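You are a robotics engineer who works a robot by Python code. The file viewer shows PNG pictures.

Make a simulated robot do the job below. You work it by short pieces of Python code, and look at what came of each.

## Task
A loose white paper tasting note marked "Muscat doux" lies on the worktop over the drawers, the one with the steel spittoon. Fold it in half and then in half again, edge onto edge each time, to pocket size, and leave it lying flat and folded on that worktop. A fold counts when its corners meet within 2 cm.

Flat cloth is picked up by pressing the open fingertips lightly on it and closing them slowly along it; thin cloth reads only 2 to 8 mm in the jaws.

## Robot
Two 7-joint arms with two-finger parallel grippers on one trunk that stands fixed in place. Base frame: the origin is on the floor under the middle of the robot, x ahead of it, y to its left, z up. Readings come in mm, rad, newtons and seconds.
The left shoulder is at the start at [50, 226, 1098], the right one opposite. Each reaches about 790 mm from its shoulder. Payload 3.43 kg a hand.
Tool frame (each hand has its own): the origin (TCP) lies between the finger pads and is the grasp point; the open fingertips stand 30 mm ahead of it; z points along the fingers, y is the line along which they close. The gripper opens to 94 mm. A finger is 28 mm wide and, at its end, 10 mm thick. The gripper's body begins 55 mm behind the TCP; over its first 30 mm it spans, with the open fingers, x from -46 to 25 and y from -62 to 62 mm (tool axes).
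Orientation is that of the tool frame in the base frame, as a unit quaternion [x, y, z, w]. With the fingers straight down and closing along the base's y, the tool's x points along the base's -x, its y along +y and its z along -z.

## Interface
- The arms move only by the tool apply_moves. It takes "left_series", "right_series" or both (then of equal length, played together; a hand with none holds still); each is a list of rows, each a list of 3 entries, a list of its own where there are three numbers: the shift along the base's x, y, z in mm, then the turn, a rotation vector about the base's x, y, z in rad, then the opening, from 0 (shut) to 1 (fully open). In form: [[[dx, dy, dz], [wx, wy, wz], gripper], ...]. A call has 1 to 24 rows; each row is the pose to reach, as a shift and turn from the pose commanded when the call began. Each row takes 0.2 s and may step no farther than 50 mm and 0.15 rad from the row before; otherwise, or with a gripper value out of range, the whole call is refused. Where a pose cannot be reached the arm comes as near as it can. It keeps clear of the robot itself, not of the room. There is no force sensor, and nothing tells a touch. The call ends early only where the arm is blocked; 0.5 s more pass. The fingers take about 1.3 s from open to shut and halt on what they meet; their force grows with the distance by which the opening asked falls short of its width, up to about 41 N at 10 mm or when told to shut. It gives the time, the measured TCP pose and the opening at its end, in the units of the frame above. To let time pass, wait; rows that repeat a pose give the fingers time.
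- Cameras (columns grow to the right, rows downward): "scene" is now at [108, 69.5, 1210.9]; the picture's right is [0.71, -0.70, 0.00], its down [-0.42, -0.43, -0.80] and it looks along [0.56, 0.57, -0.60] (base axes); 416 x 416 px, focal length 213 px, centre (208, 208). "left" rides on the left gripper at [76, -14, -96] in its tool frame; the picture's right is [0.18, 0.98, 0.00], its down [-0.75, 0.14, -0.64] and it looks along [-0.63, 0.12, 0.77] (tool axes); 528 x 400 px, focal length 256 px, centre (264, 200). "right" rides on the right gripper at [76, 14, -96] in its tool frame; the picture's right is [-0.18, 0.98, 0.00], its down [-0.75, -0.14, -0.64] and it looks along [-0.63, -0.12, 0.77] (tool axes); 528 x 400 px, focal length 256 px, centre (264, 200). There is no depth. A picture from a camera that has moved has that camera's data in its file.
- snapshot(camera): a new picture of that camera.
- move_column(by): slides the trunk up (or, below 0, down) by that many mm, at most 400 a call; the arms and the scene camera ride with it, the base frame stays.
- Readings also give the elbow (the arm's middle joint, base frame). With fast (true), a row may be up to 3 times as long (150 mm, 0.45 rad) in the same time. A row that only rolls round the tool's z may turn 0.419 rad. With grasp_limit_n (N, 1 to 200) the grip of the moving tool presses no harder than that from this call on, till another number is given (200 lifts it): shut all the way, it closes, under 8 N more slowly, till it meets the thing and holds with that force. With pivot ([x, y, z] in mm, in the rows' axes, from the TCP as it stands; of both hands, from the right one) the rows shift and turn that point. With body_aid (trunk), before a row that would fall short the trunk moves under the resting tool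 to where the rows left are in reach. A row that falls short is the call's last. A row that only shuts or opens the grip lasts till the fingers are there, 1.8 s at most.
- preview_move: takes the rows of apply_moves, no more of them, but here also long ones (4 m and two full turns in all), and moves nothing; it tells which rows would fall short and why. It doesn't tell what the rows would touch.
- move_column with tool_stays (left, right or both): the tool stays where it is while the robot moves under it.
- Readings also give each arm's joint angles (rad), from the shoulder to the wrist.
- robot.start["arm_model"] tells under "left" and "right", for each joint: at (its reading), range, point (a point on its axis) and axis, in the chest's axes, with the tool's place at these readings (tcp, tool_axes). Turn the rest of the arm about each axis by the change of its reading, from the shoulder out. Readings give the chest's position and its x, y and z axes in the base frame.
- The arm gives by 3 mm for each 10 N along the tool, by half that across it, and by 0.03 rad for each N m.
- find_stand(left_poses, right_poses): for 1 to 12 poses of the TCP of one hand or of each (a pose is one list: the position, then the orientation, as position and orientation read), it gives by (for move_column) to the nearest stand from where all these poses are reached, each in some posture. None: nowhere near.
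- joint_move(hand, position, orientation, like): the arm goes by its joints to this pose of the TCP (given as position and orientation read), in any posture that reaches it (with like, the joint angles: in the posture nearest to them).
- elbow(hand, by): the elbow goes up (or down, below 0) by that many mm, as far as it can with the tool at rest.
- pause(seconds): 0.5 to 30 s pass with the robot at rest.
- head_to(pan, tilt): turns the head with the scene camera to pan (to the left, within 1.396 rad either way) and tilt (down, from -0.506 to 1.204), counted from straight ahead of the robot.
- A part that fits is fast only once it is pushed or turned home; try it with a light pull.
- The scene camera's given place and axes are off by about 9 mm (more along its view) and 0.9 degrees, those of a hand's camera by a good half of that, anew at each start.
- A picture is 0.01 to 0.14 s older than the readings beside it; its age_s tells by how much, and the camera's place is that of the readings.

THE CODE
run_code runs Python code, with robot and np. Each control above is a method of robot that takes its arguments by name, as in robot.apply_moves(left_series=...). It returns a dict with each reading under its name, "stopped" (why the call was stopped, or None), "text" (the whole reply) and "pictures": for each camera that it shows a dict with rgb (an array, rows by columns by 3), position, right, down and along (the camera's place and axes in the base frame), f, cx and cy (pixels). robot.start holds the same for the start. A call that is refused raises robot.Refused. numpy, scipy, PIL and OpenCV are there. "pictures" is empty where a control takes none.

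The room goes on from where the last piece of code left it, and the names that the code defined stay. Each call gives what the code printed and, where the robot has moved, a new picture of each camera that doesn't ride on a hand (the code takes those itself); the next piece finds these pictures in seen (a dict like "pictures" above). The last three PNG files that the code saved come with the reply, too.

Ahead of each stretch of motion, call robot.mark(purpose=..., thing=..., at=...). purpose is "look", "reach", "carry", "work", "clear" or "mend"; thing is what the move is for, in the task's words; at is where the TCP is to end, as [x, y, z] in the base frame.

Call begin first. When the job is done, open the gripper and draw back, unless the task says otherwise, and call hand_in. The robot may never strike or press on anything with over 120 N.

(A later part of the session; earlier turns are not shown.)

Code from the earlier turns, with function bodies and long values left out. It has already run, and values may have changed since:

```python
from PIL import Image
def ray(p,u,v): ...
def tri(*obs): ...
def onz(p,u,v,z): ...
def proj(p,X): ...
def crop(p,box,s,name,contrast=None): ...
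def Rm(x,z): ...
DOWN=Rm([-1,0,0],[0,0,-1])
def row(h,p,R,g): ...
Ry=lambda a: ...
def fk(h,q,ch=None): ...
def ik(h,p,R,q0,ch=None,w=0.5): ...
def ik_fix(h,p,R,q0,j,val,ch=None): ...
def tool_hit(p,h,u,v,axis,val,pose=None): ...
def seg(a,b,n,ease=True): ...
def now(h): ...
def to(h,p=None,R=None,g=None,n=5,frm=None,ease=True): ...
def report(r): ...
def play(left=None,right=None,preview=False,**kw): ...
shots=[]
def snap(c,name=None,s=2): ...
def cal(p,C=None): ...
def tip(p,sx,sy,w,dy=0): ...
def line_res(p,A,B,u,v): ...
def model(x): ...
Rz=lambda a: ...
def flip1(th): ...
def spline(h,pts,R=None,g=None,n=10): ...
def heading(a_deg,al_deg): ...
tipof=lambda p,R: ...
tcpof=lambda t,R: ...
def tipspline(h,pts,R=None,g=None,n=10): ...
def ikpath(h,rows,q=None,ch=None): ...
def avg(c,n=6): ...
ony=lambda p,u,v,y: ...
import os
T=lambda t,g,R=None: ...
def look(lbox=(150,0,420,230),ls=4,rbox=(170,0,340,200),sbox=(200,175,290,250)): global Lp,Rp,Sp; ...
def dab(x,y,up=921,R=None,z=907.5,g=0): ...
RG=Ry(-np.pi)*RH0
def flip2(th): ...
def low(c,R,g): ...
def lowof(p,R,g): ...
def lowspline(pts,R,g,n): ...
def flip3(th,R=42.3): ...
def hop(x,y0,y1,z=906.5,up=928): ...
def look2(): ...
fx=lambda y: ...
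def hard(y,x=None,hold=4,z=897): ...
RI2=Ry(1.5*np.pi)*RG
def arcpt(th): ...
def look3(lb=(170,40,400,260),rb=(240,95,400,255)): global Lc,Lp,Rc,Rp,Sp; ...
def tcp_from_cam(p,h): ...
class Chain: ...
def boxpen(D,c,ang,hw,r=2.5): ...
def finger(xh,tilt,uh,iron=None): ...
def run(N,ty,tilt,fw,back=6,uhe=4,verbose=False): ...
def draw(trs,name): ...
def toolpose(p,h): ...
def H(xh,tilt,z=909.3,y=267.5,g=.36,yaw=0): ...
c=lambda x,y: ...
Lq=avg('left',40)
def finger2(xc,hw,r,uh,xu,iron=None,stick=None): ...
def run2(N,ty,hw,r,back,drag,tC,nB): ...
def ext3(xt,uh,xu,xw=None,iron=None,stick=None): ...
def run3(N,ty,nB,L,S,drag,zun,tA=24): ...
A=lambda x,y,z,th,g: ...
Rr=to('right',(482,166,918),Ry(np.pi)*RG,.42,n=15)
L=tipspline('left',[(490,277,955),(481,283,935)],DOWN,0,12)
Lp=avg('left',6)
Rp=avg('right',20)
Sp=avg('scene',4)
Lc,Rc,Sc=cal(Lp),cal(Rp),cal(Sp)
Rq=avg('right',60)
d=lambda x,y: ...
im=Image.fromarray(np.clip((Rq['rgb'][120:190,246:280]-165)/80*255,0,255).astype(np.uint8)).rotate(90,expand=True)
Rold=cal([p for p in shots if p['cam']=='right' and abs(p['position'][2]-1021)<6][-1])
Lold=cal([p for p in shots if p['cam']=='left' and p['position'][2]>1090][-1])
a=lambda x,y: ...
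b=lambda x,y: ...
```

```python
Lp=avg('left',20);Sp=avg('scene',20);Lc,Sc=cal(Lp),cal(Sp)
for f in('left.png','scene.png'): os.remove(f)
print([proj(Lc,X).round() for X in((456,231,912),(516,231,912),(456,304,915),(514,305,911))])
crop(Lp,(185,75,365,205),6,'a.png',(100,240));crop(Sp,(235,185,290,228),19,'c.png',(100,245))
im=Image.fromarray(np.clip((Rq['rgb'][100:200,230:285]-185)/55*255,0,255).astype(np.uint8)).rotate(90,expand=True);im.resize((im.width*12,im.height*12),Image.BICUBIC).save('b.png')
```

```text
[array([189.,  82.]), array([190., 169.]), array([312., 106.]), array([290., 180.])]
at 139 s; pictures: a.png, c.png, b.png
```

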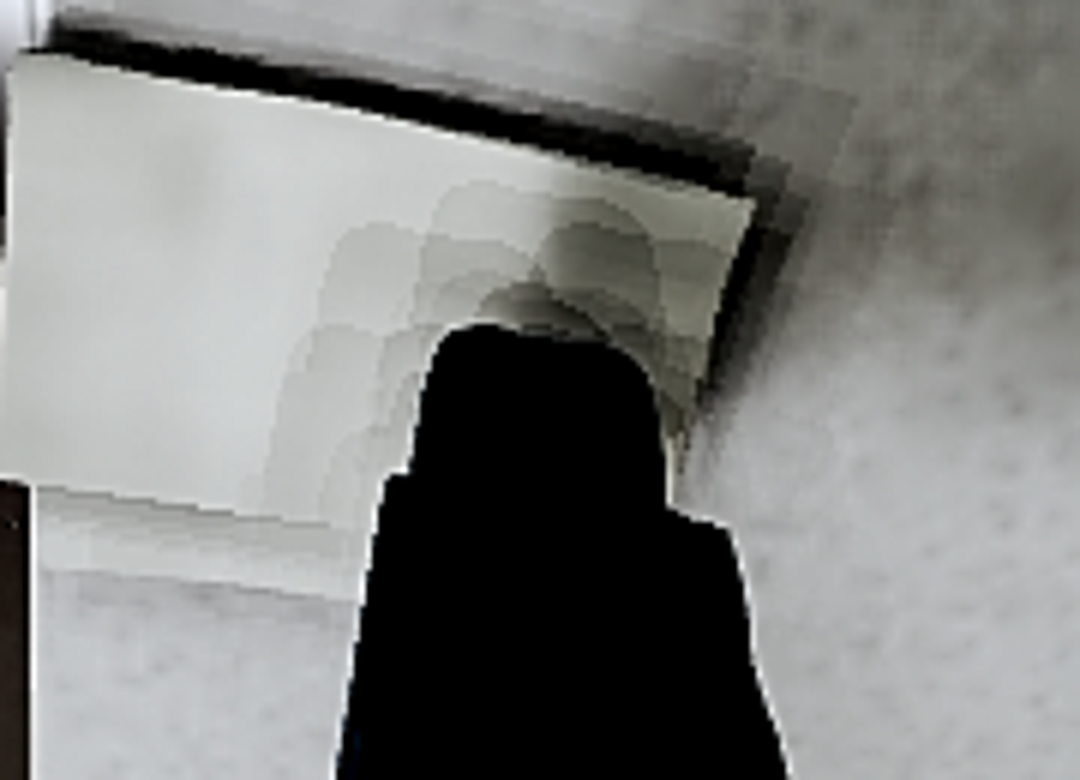

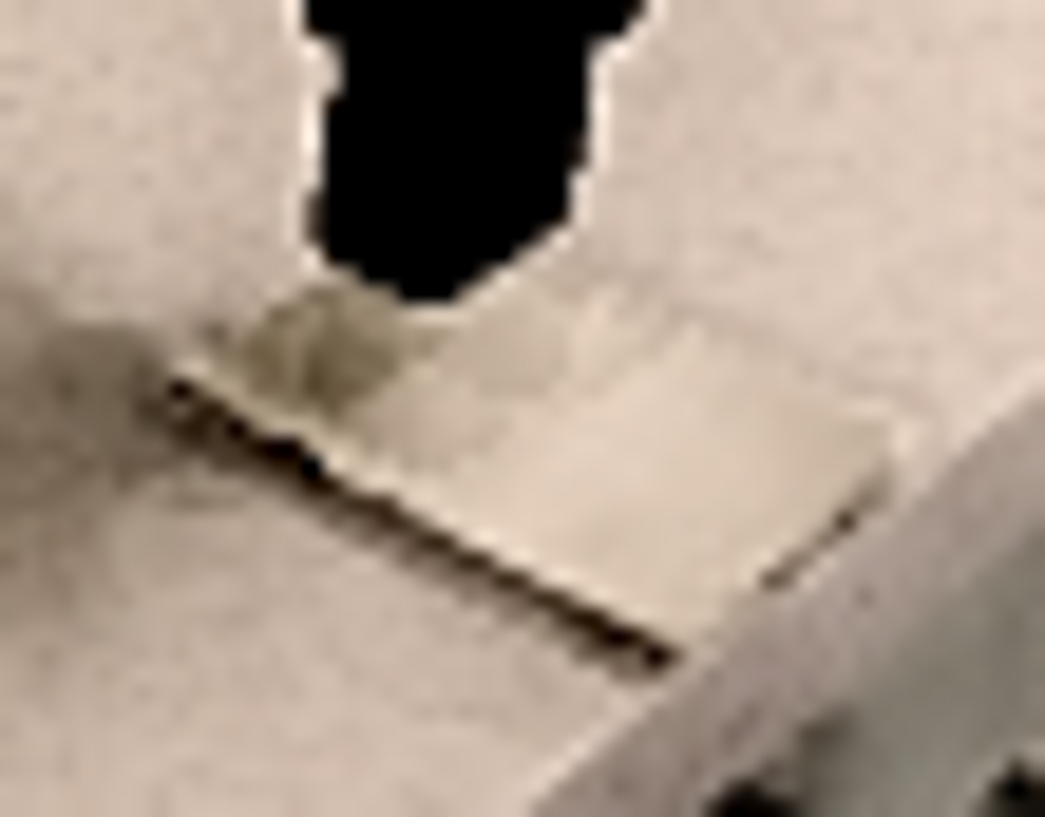

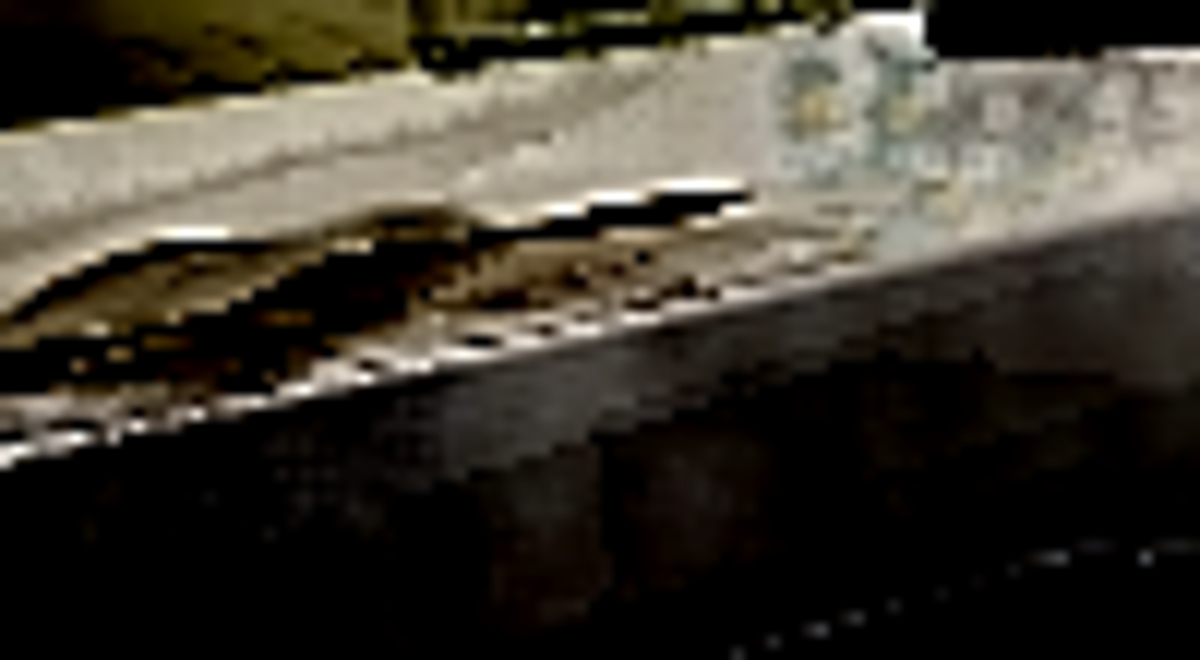

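```python
from PIL import ImageDraw
def ov(cam,rgb,ctr,half,s,con,pts):
    u,v=proj(cam,ctr);box=(int(u-half),int(v-half),int(u+half),int(v+half))
    a_=np.clip((rgb[box[1]:box[3],box[0]:box[2]].astype(float)-con[0])/(con[1]-con[0])*255,0,255)
    im=Image.fromarray(a_.astype(np.uint8)).resize((2*half*s,2*half*s),Image.BICUBIC);dr=ImageDraw.Draw(im)
    for X,col in pts:
        q=(proj(cam,X)-box[:2])*s;dr.ellipse([q[0]-4,q[1]-4,q[0]+4,q[1]+4],outline=col,width=2)
    return im
pts=[((500,229.5,914.5),'red'),((498,230,921),'blue'),((456.5,230.5,914),'green'),((514,232,912),'orange')]+[((x,230.5,909.6),'magenta') for x in(470,490,510,530)]
ims=[ov(Lold,Lq['rgb'],(490,232,914),50,6,(90,240),pts),ov(Lc,Lp['rgb'],(490,232,914),50,6,(90,240),pts),ov(Rold,Rold['rgb'],(490,232,914),50,6,(90,245),pts),ov(Sc,Sp['rgb'],(490,232,914),15,20,(100,245),pts)]
W=Image.new('RGB',(1200,1200))
for i,m in enumerate(ims): W.paste(m,((i%2)*600,(i//2)*600))
W.save('a.png')
```

```text
at 139 s; pictures: a.png
```

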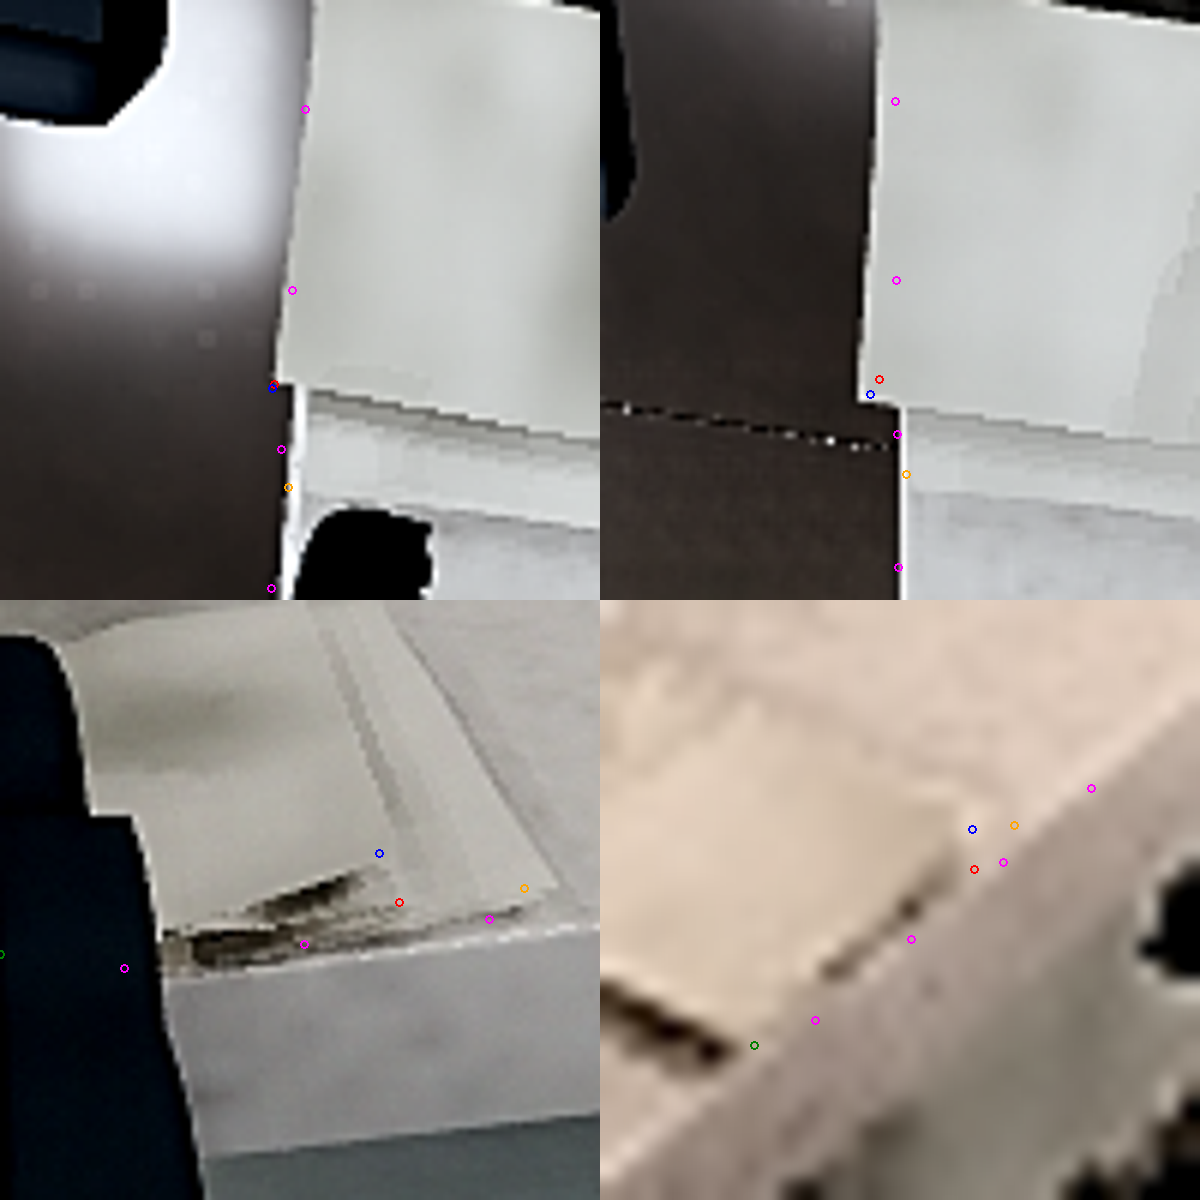

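```python
L=[T((481,283,z),0,DOWN) for z in(926,918,912.5,909.6)]+[T((481,283-d_,909.6),0,DOWN) for d_ in(0.5,3,8,14,19,22,22,22,22,22,22,22)]
RPI=Ry(np.pi)*RG
Rr=to('right',(481,195,911.7),RPI,.42,n=9)+[(np.array([481,195,911.7]),RPI,g_) for g_ in(.42,.3,.15,0,0,0,0)]
robot.mark(purpose='mend',thing='tasting note (pinch its front edge to turn it over)',at=[481,195,912])
last=play(left=L,right=Rr)
Lp=avg('left',4);Rp=avg('right',4);Sp=avg('scene',6);Lc,Rc,Sc=cal(Lp),cal(Rp),cal(Sp)
for f in('left.png','right.png','scene.png'): os.remove(f)
crop(Lp,(90,50,370,230),4,'a.png',(30,240));crop(Sp,(235,180,315,245),13,'c.png',(30,245))
im=Image.fromarray(Rp['rgb'][40:260,190:340].astype(np.uint8)).rotate(90,expand=True);im.resize((im.width*5,im.height*5),Image.BICUBIC).save('b.png')
```

```text
left [481.7 260.  940.4] err [ 0.7 -1.   0.8] rot [ 2. -2. -4.] grip 0.0 q [-0.918, 2.443, 0.723, 1.649, 2.059, -1.192, 0.641]
right [481.3 195.  913.2] err [0.3 0.  1.5] rot [1. 0. 0.] grip 1.7 q [0.798, -0.014, -0.929, 1.157, 2.047, -0.738, 0.178]
t 144.1 stopped None chest [-0.6, -0.3, 1097.1]
at 144 s; pictures: scene, a.png, c.png, b.png
```

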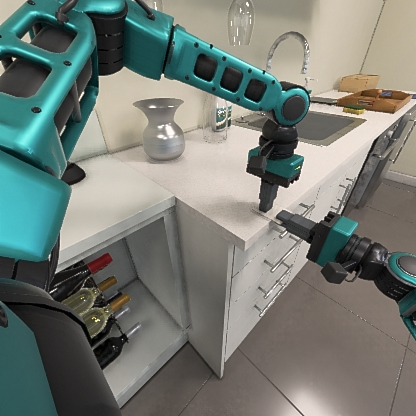

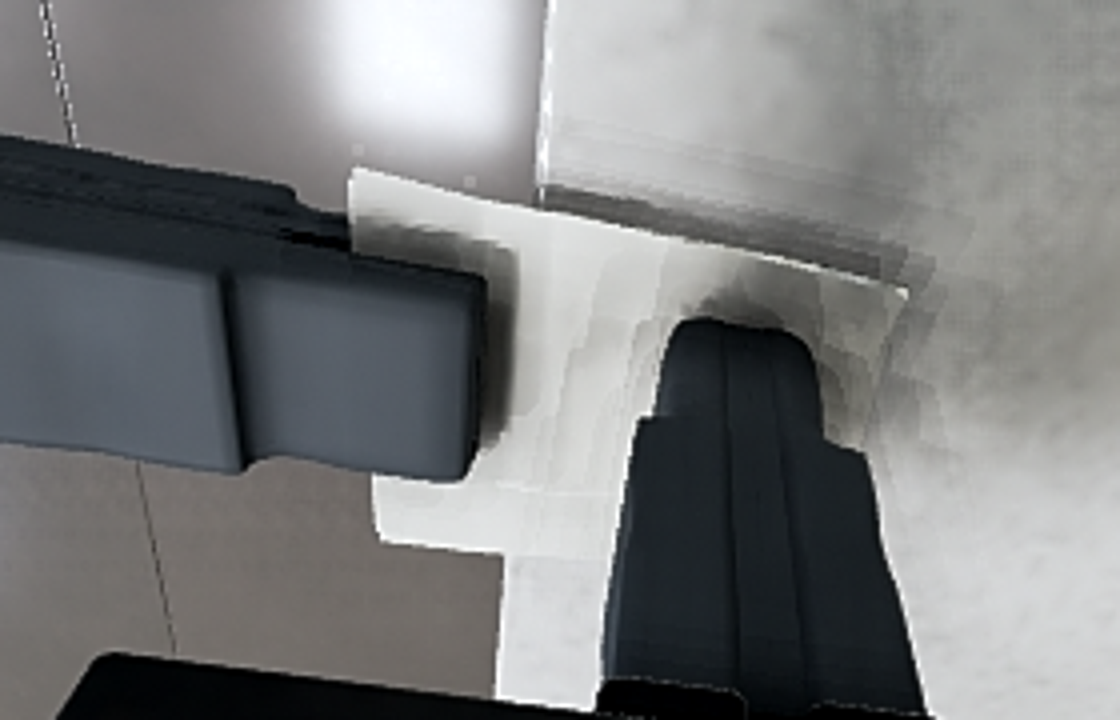

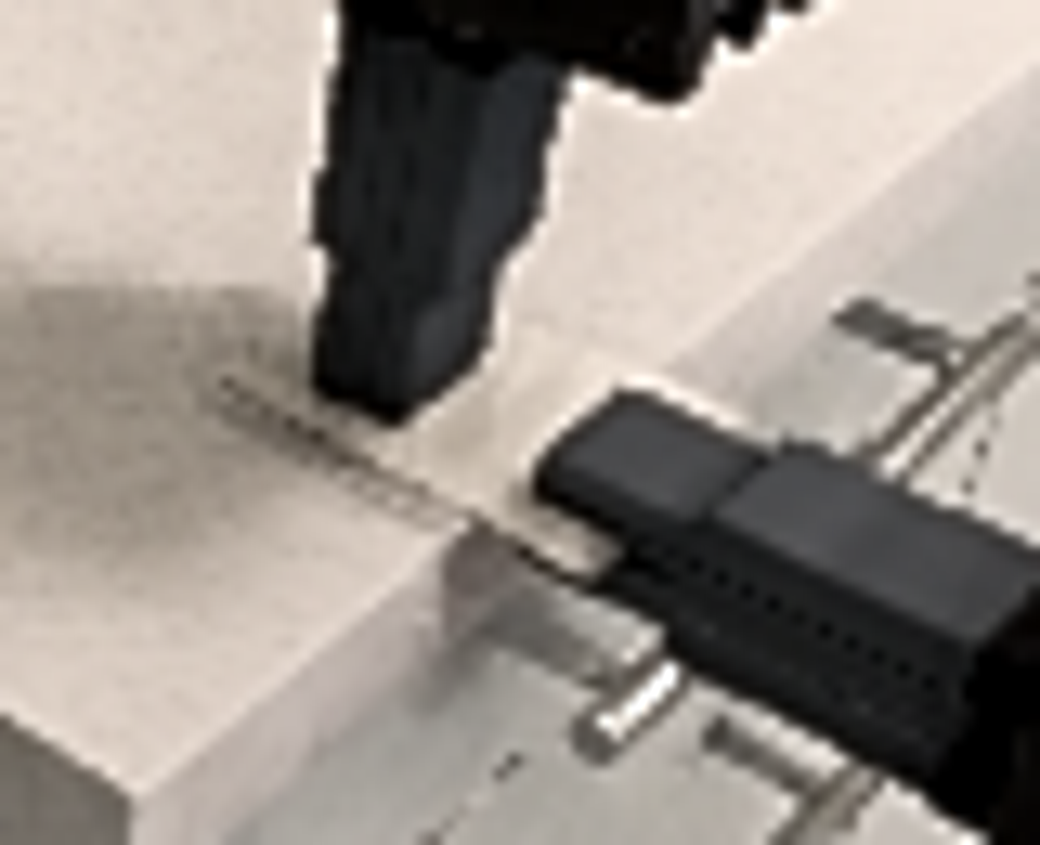

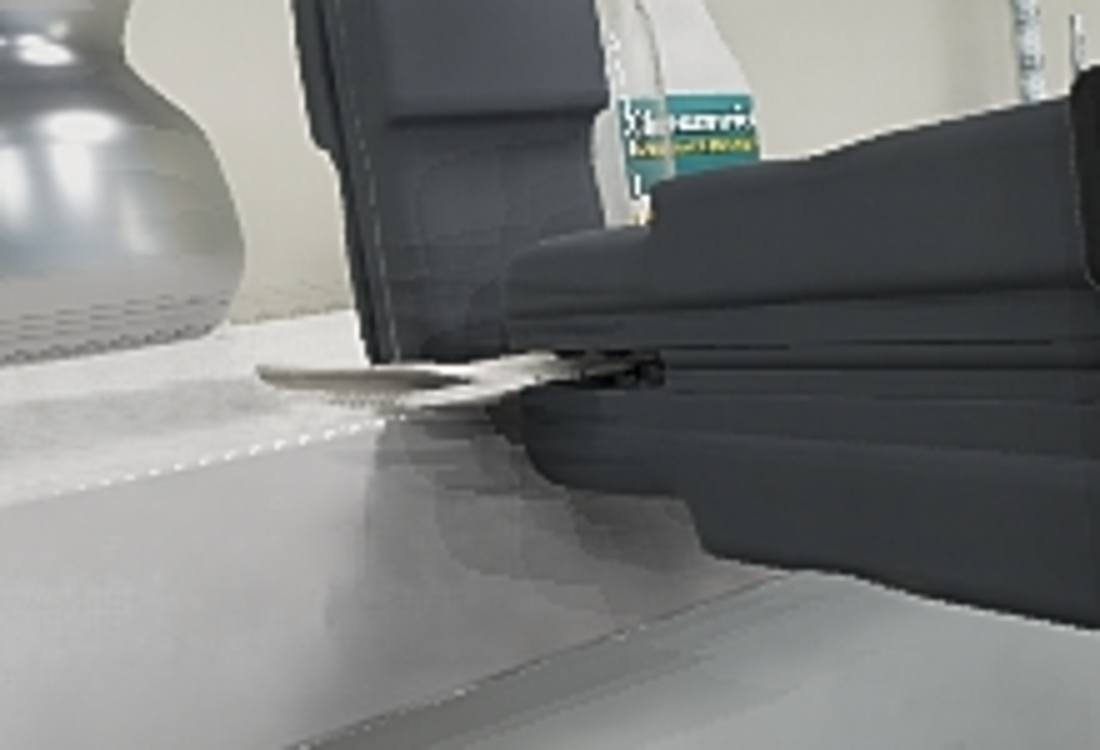

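```python
L=[T((481,261,z),0,DOWN) for z in(913,924)]+seg(T((481,261,924),0,DOWN),T((462,300,975),.15,DOWN),3,False)+seg(T((462,300,975),.15,DOWN),T((440,325,990),.36,DOWN),3)
Rr=[now('right')]*2+[A(480,195,917,np.pi,0),A(474,195,931,np.pi,0),A(463,195,948,np.pi,0),A(455,195,957,np.pi,0),A(454,195,958,np.pi,0)]
ths=np.pi+np.pi*np.cumsum([.5,1,1.25,1.25,1.25,1.25,1.25,1,.75,.5])/10
Rr+=[A(454,195,958,th,0) for th in ths]+[A(454,195,z,2*np.pi,0) for z in(952,938,924,916,913)]
print(len(Rr),np.diff(ths).max())
robot.mark(purpose='mend',thing='tasting note (turn it over)',at=[454,195,913])
play(left=L,right=Rr,preview=True)
last=play(left=L,right=Rr)
Lp=avg('left',4);Rp=avg('right',6);Sp=avg('scene',6);Lc,Rc,Sc=cal(Lp),cal(Rp),cal(Sp)
for f in('left.png','right.png','scene.png'): os.remove(f)
crop(Lp,(60,40,330,220),4,'a.png',(30,240));crop(Sp,(215,190,295,255),13,'c.png',(30,245))
im=Image.fromarray(Rp['rgb'][40:260,190:340].astype(np.uint8)).rotate(-90,expand=True);im.resize((im.width*5,im.height*5),Image.BICUBIC).save('b.png')
```

```text
22 0.3926990816987246
every row is in reach
left [ 441.   323.6 1018.6] err [ 1.  -1.4 -1.4] rot [ 0. -6. -4.] grip 34.3 q [-0.644, 2.225, 0.675, 1.737, 2.061, -1.415, 0.536]
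right [455.2 195.4 913.6] err [1.2 0.4 0.6] rot [-3. -6.  0.] grip 2.1 q [1.047, 0.148, -1.426, 1.293, 2.798, -0.449, 2.948]
t 149.0 stopped None chest [-0.4, 0.3, 1097.9]
at 149 s; pictures: scene, a.png, c.png, b.png
```

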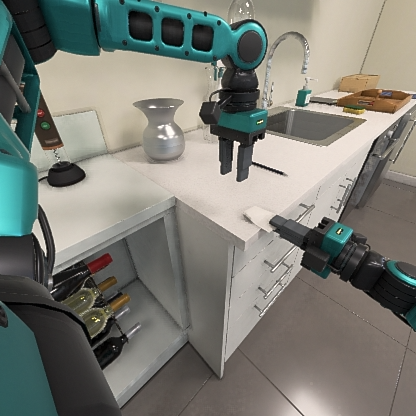

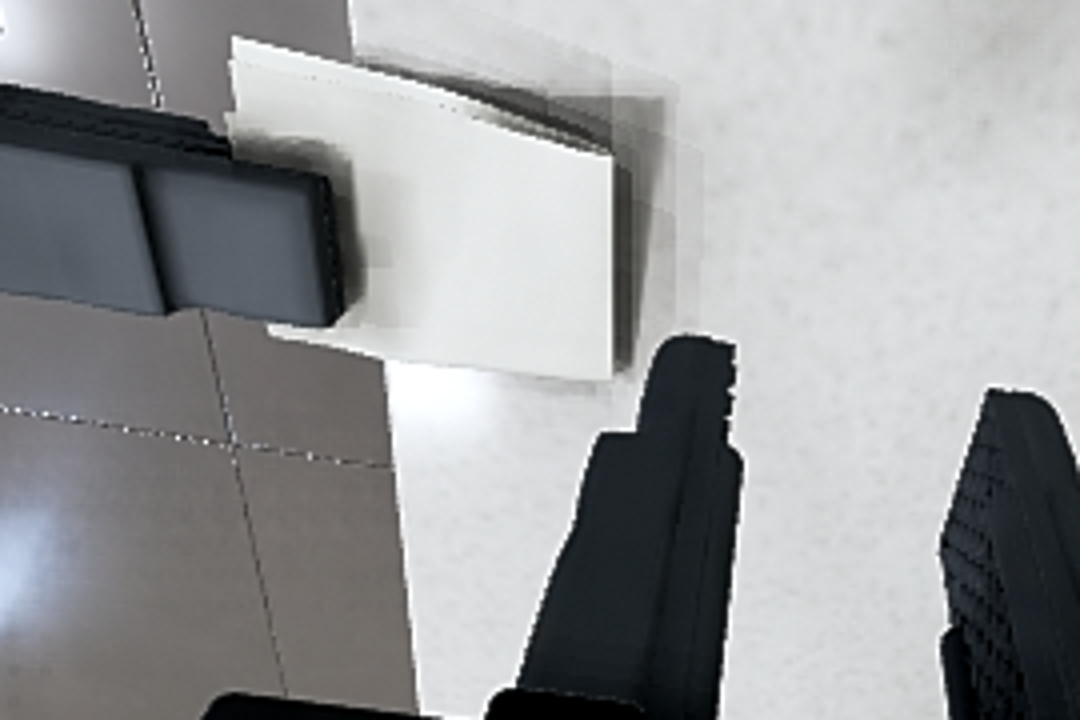

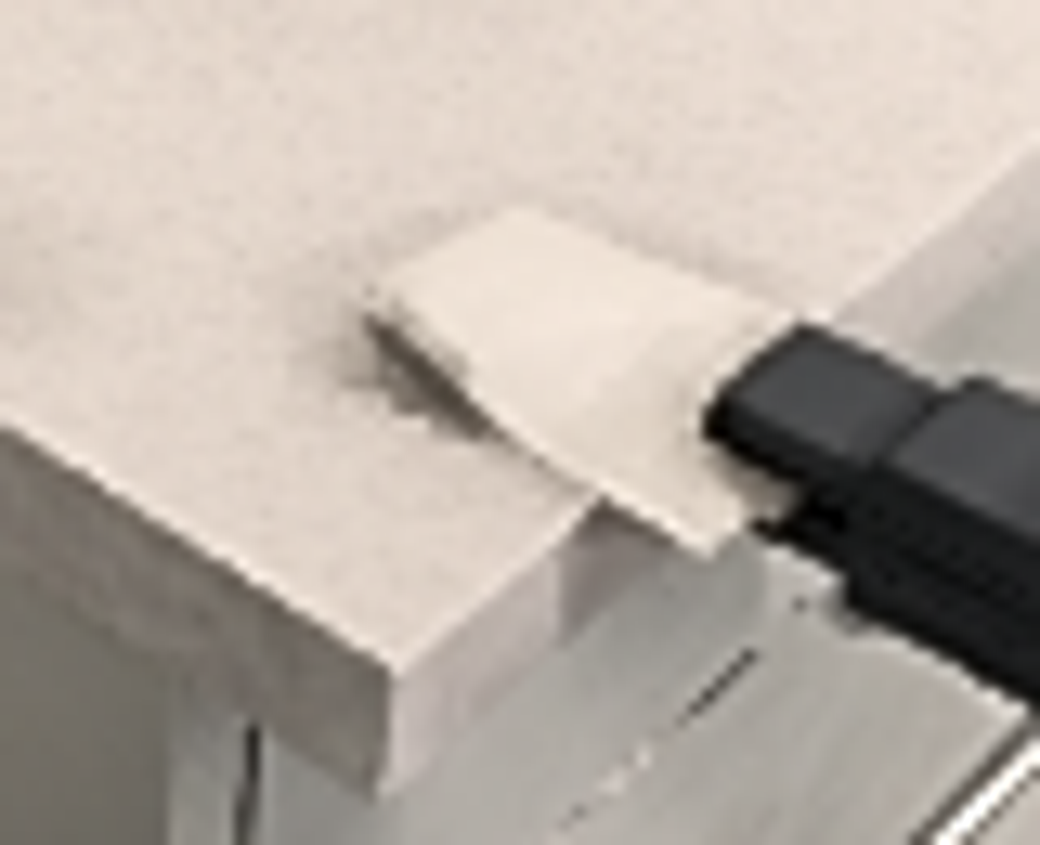

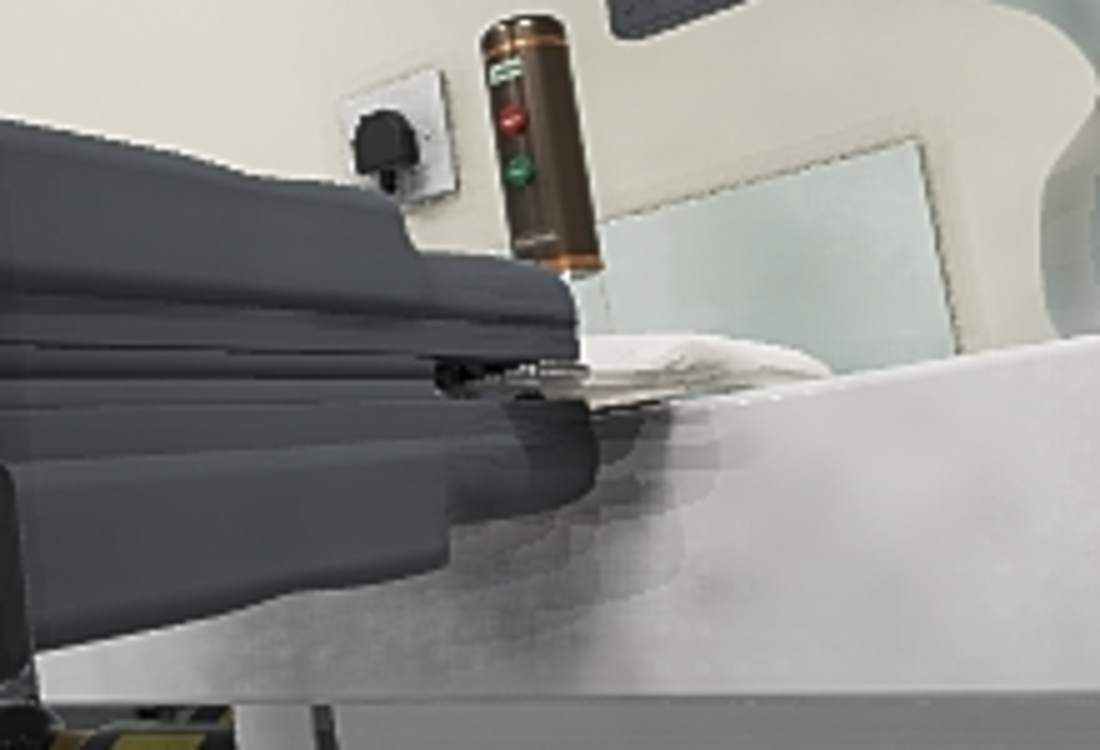

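```python
a=lambda x,y:(60+x/4,40+y/4);c=lambda x,y:(215+x/13,190+y/13)
print('long inner front',tri((Lc,*a(233,37)),(Sc,*c(708,555))),onz(Lc,*a(233,37),913))
print('long outer front',onz(Lc,*a(229,59),914),'short front',onz(Lc,*a(225,112),912))
print('long far',tri((Lc,*a(612,156)),(Sc,*c(370,292))))
print('spine far',tri((Lc,*a(612,380)),(Sc,*c(518,205))),onz(Lc,*a(612,380),913))
print('spine front',onz(Lc,*a(269,337),913),'mid',onz(Lc,*a(440,366),913))
print('edge',onz(Lc,*a(350,30),910),onz(Lc,*a(400,550),910))
```

```text
long inner front (array([417.67, 211.65, 913.56]), [0.5, 0.5]) [417.42 211.78 913.  ]
long outer front [420.92 210.88 914.  ] short front [430.83 207.59 912.  ]
long far (array([422.44, 280.77, 924.42]), [0.1, 0.1])
spine far (array([469.52, 282.7 , 917.29]), [0.8, 0.8]) [472.45 281.73 913.  ]
spine front [475.04 208.95 913.  ] mid [475.57 244.54 913.  ]
edge [413.34 231.38 910.  ] [529.99 230.89 910.  ]
at 149 s; pictures: none, as the robot has not moved
```

```python
g2=.235
L=tipspline('left',[(433,275,955),(429.5,253,932)],DOWN,g2,6)+[T((429,252,z),g2,DOWN) for z in(922,914,910.5,909.4)]
Rr=[now('right')]*6+[A(454,195,912,2*np.pi,0)]*4
L+=[L[-1]]*3;Rr+=[A(454,195,912,2*np.pi,.22),A(455,186,912,2*np.pi,.22),A(458,170,914,2*np.pi-.05,.22)]
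robot.mark(purpose='mend',thing='tasting note (take it over from the right hand)',at=[429,272,940])
L+=[T((429,252+d_,909.4),g2,DOWN) for d_ in(1,4,9,14,18,20.5,21,21,21,21,21)]
Rr+=seg(A(458,170,914,2*np.pi-.05,.22),A(497,192,945,1.5*np.pi,0),11,False)
print(len(L),len(Rr))
last=play(left=L,right=Rr)
Lp=avg('left',8);Rp=avg('right',8);Sp=avg('scene',8);Lc,Rc,Sc=cal(Lp),cal(Rp),cal(Sp)
for f in('left.png','right.png','scene.png'): os.remove(f)
crop(Lp,(150,70,400,290),4,'a.png',(30,240));crop(Rp,(70,70,290,230),5,'b.png',(50,250));crop(Sp,(215,180,295,245),13,'c.png',(30,245))
```

```text
24 24
left [429.6 272.2 941.3] err [ 0.6 -0.8  1.9] rot [-4. -4. -6.] grip 22.6 q [-0.787, 2.311, 0.644, 1.885, 1.99, -1.168, 0.723]
right [498.2 190.9 945.3] err [ 1.2 -1.1  0.3] rot [-0. -0. -0.] grip 0.0 q [0.955, 0.037, -1.073, 1.136, 2.274, -0.675, 1.723]
t 154.4 stopped None chest [-0.8, -0.0, 1097.9]
at 154 s; pictures: scene, a.png, b.png, c.png
```

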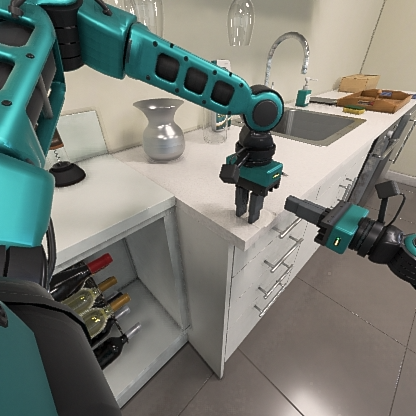

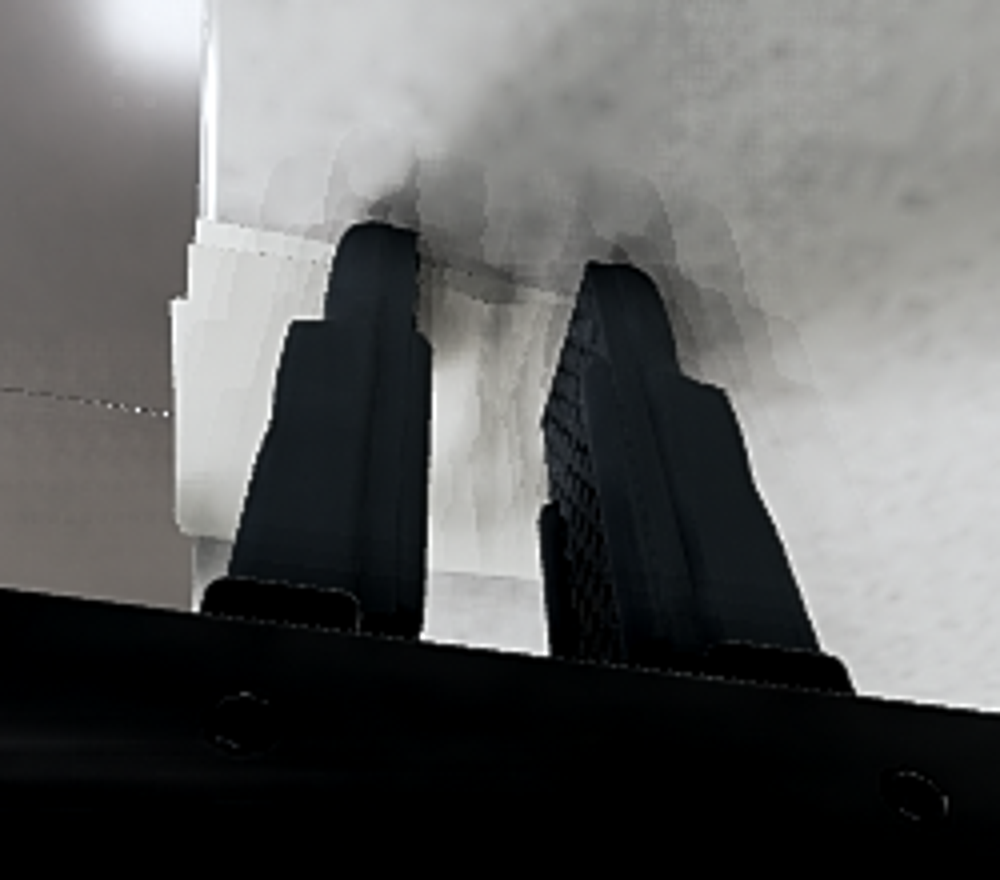

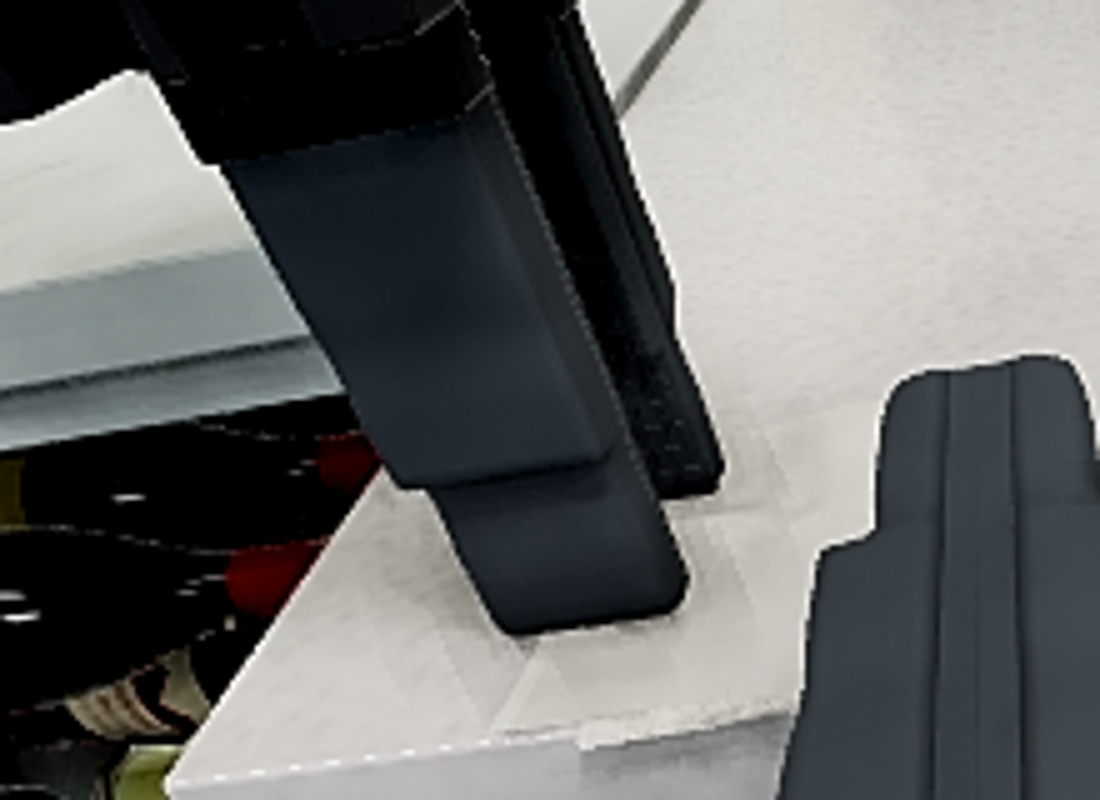

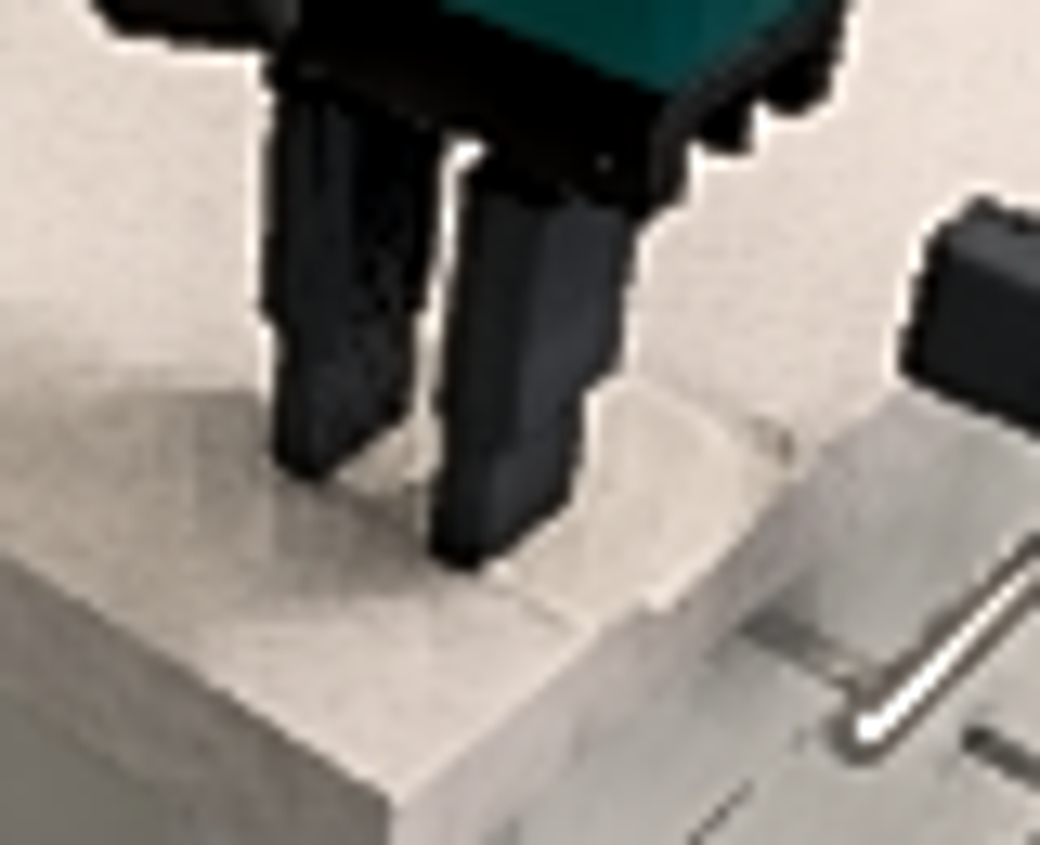

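```python
Lp=avg('left',24);Lc=cal(Lp);os.remove('left.png')
a=lambda x,y:(150+x/4,70+y/4)
for nm,p_,z in(('inner front',(199,221),911),('outer front',(190,244),912),('short front',(171,301),910),('spine front',(180,532),912),('spine',(225,540),912),('spine mid1',(440,572),912),('spine mid2',(535,580),912),('end mid',(500,285),912),('end mid2',(570,300),912)): print(nm,onz(Lc,*a(*p_),z).round(1))
crop(Lp,(245,120,305,235),8,'a.png',(100,235))
crop(Rp,(160,130,260,225),10,'b.png',(170,245))
```

```text
inner front [419.4 231.4 911. ]
outer front [422.6 230.4 912. ]
short front [433.1 227.4 910. ]
spine front [476.6 229.4 912. ]
spine [477.2 237.1 912. ]
spine mid1 [478.3 275.2 912. ]
spine mid2 [477.4 292.4 912. ]
end mid [421.2 274.2 912. ]
end mid2 [421.8 284.7 912. ]
at 154 s; pictures: a.png, b.png
```

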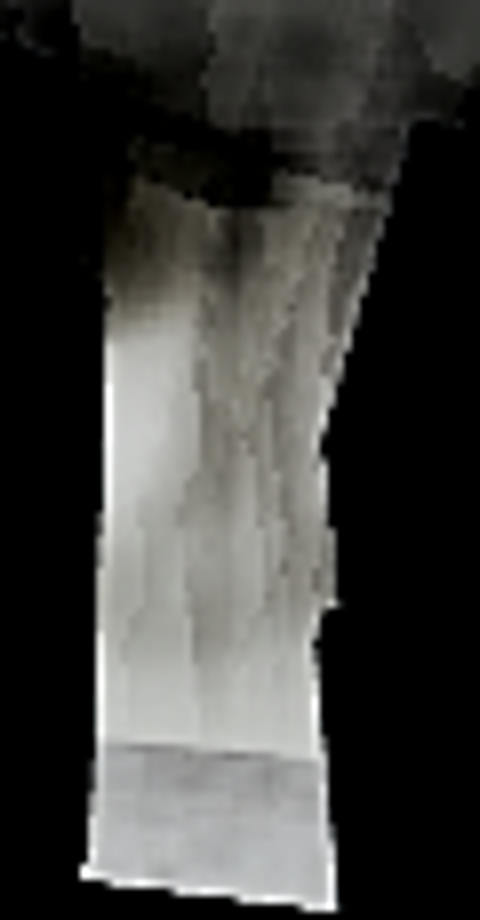

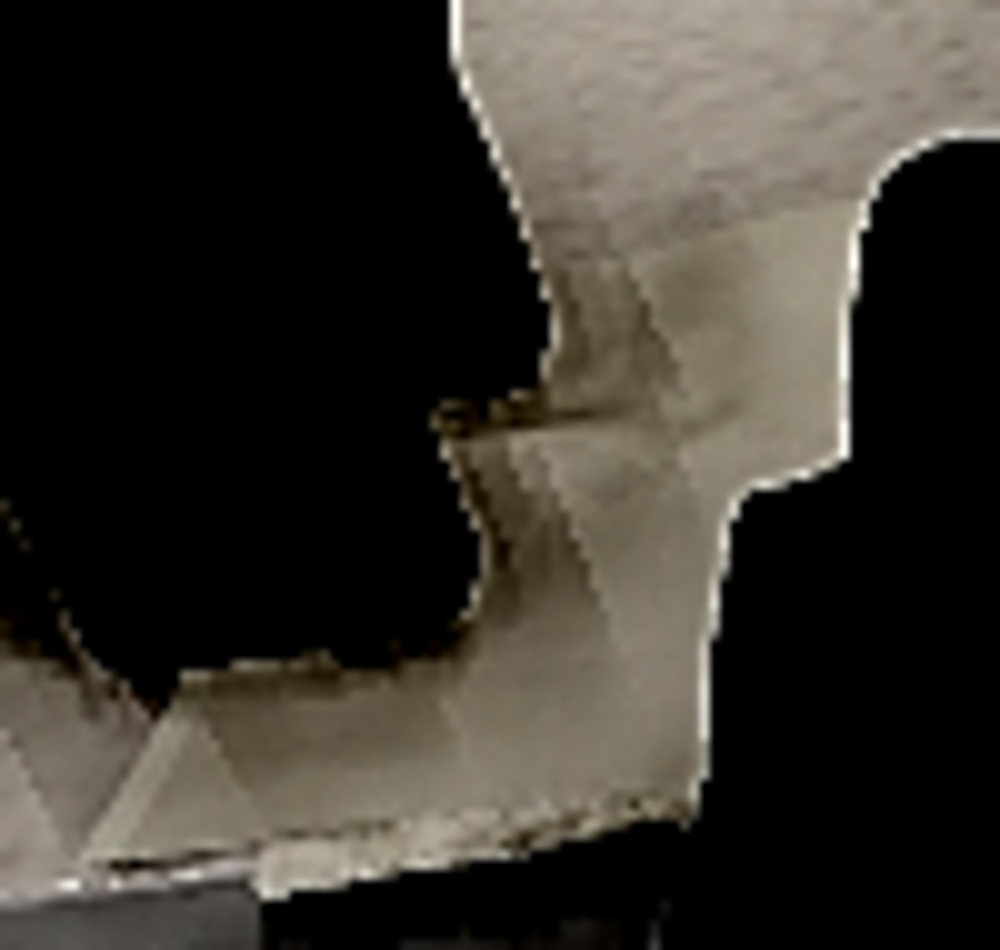

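```python
RI6=Rz(np.radians(2))*RI2
Rr=spline('right',[(497,240,940),(494.5,267,932),(493,271,924.3)],RI6,0,8);Rr+=[Rr[-1]]
L=[now('left')]*8+[T((429+d_,273,909.4),g2,DOWN) for d_ in(0.7,2.2,4.3,6.6,8.6,10,10.5,10.5)]
robot.mark(purpose='work',thing='tasting note (roll the second crease back to the middle)',at=[445,273,940])
last=play(left=L,right=Rr)
def look4():
    global Lp,Rp,Sp,Lc,Rc,Sc
    Lp=avg('left',12);Rp=avg('right',12);Sp=avg('scene',12);Lc,Rc,Sc=cal(Lp),cal(Rp),cal(Sp)
    for f in('left.png','right.png','scene.png'): os.remove(f)
    crop(Lp,(170,90,350,250),6,'a.png',(40,235));crop(Rp,(110,140,270,295),6,'b.png',(50,240));crop(Sp,(225,190,290,240),16,'c.png',(30,245))
look4()
```

```text
left [438.7 272.9 941.4] err [-0.8 -0.1  2. ] rot [-2.  2. -2.] grip 22.6 q [-0.812, 2.334, 0.656, 1.84, 2.007, -1.175, 0.702]
right [495.2 269.8 925. ] err [ 2.2 -1.2  0.7] rot [ 2. -4. -1.] grip 0.0 q [0.979, -0.267, -1.014, 0.735, 2.272, -0.764, 1.538]
t 157.7 stopped None chest [-1.5, -1.3, 1098.3]
at 158 s; pictures: scene, a.png, b.png, c.png
```

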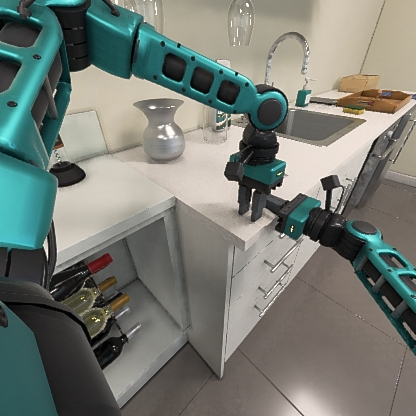

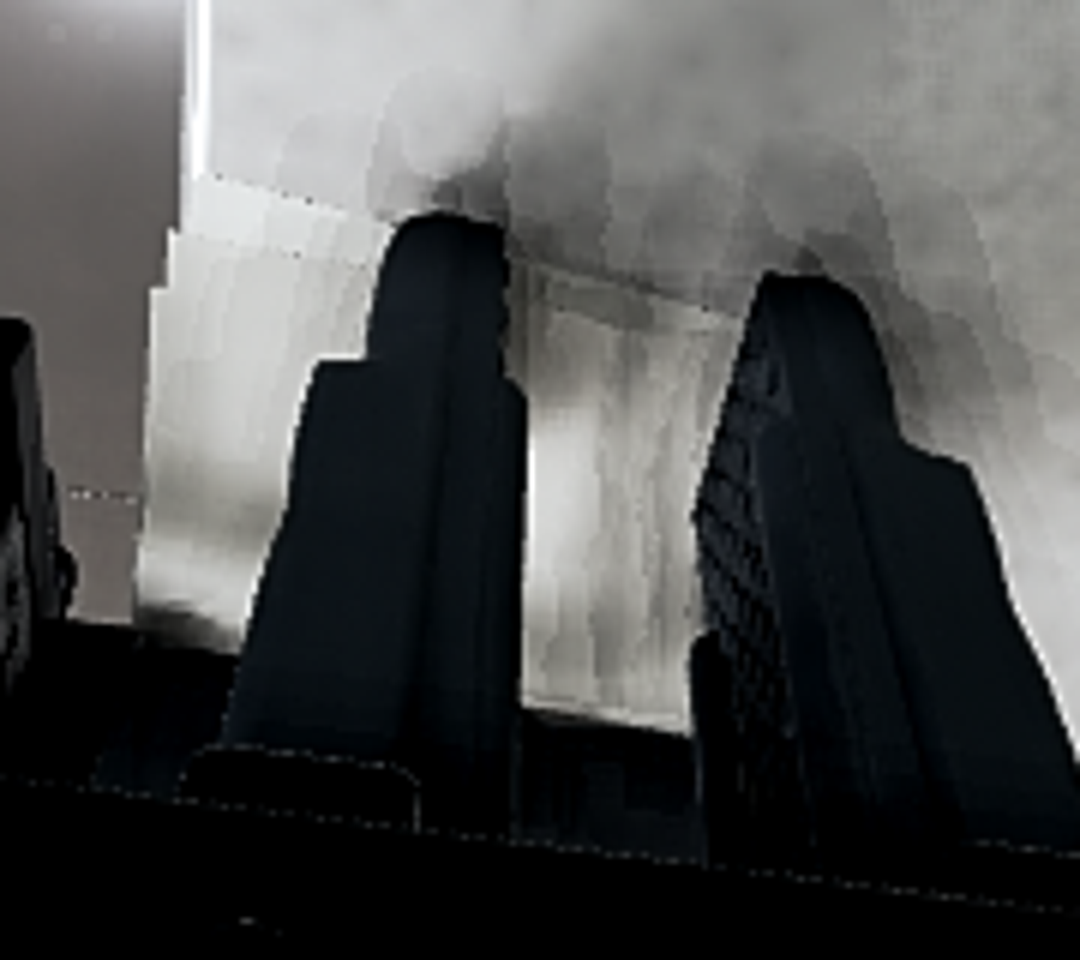

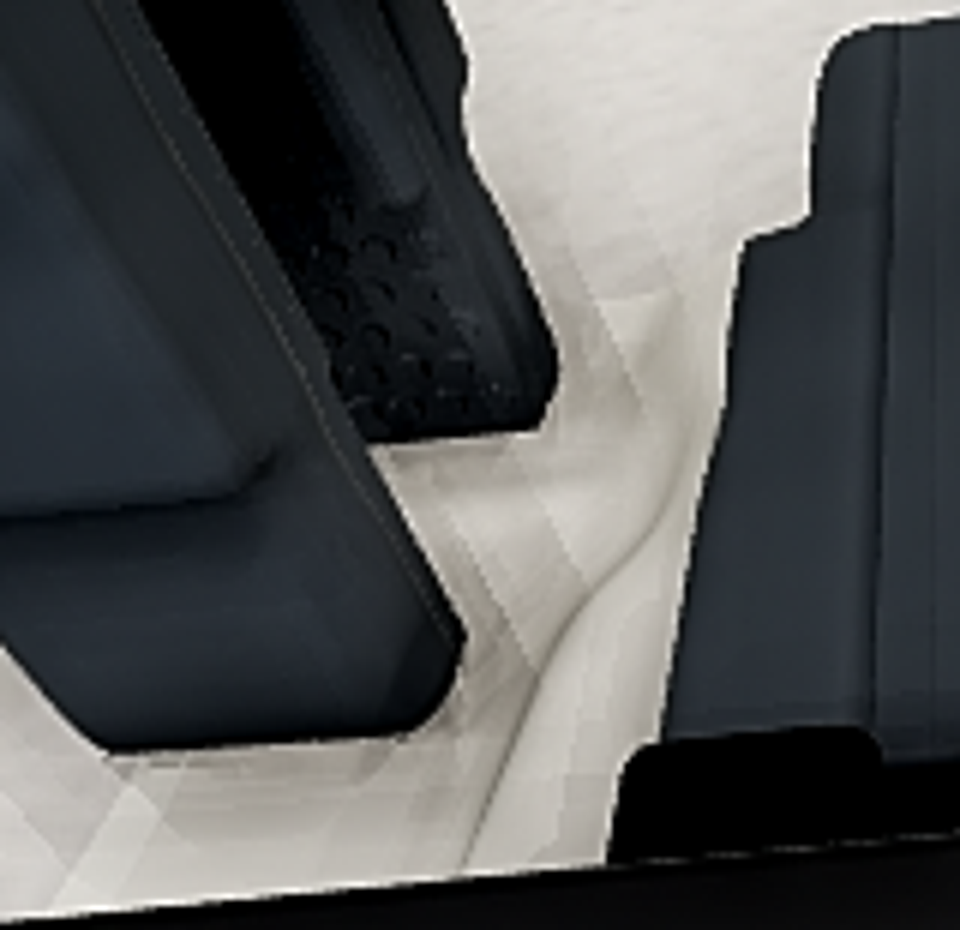

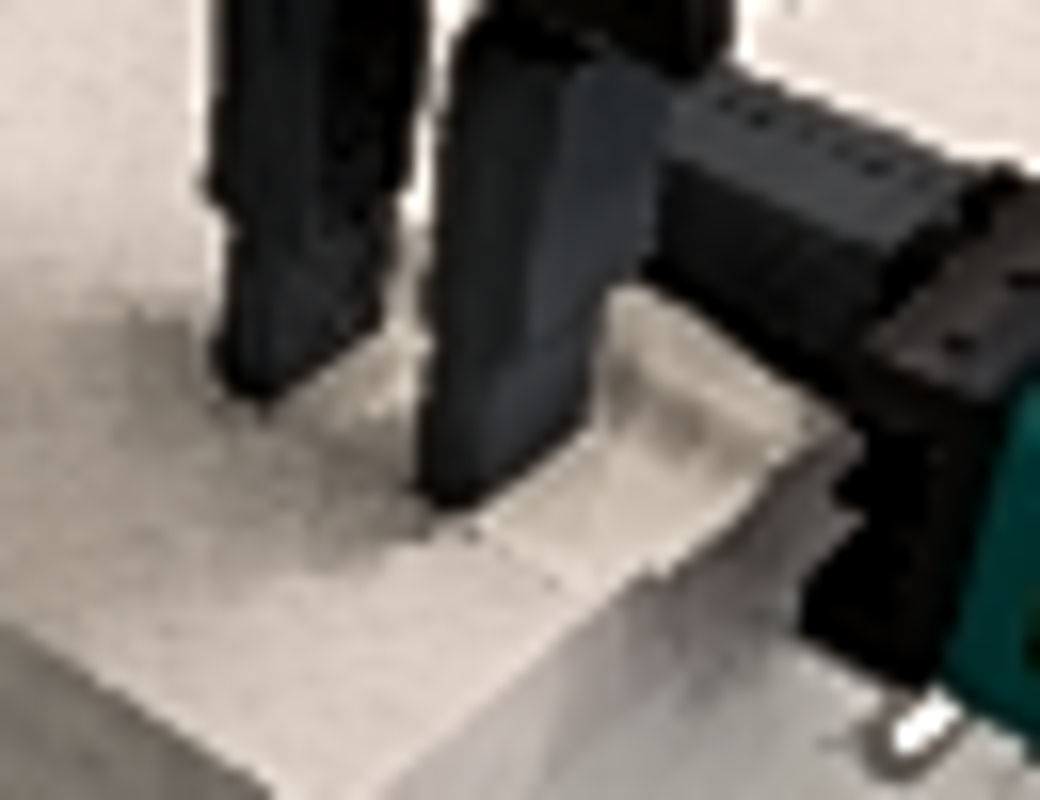

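```python
a=lambda x,y:(170+x/6,90+y/6);b=lambda x,y:(110+x/6,140+y/6)
for nm,p_,z in(('inner front',(200,174),911),('outer front',(168,230),912),('short front',(150,288),910),('inner mid',(570,272),911.5),('outer mid',(570,312),912),('inner mid2',(720,313),911.5),('outer mid2',(700,332),912),('spine/iron mid',(600,715),912),('iron front',(100,623),912)): print(nm,onz(Lc,*a(*p_),z).round(1))
print([ (Y,ony(Rc,*b(*p_),Y).round(1)) for p_,Y in(((465,868),228),((540,680),245),((640,545),262),((675,295),302))])
crop(Rp,(170,175,240,290),9,'b.png',(150,235))
```

```text
inner front [423.7 231.2 911. ]
outer front [429.1 228.7 912. ]
short front [436.4 226.7 910. ]
inner mid [427.2 265.9 911.5]
outer mid [431.  266.6 912. ]
inner mid2 [428.9 280.9 911.5]
outer mid2 [430.9 279.3 912. ]
spine/iron mid [481.5 279.3 912. ]
iron front [477.2 221.8 912. ]
[(228, array([465.7, 228. , 926. ])), (245, array([464.7, 245. , 921.7])), (262, array([467.1, 262. , 916.6])), (302, array([461.7, 302. , 911.3]))]
at 158 s; pictures: b.png
```

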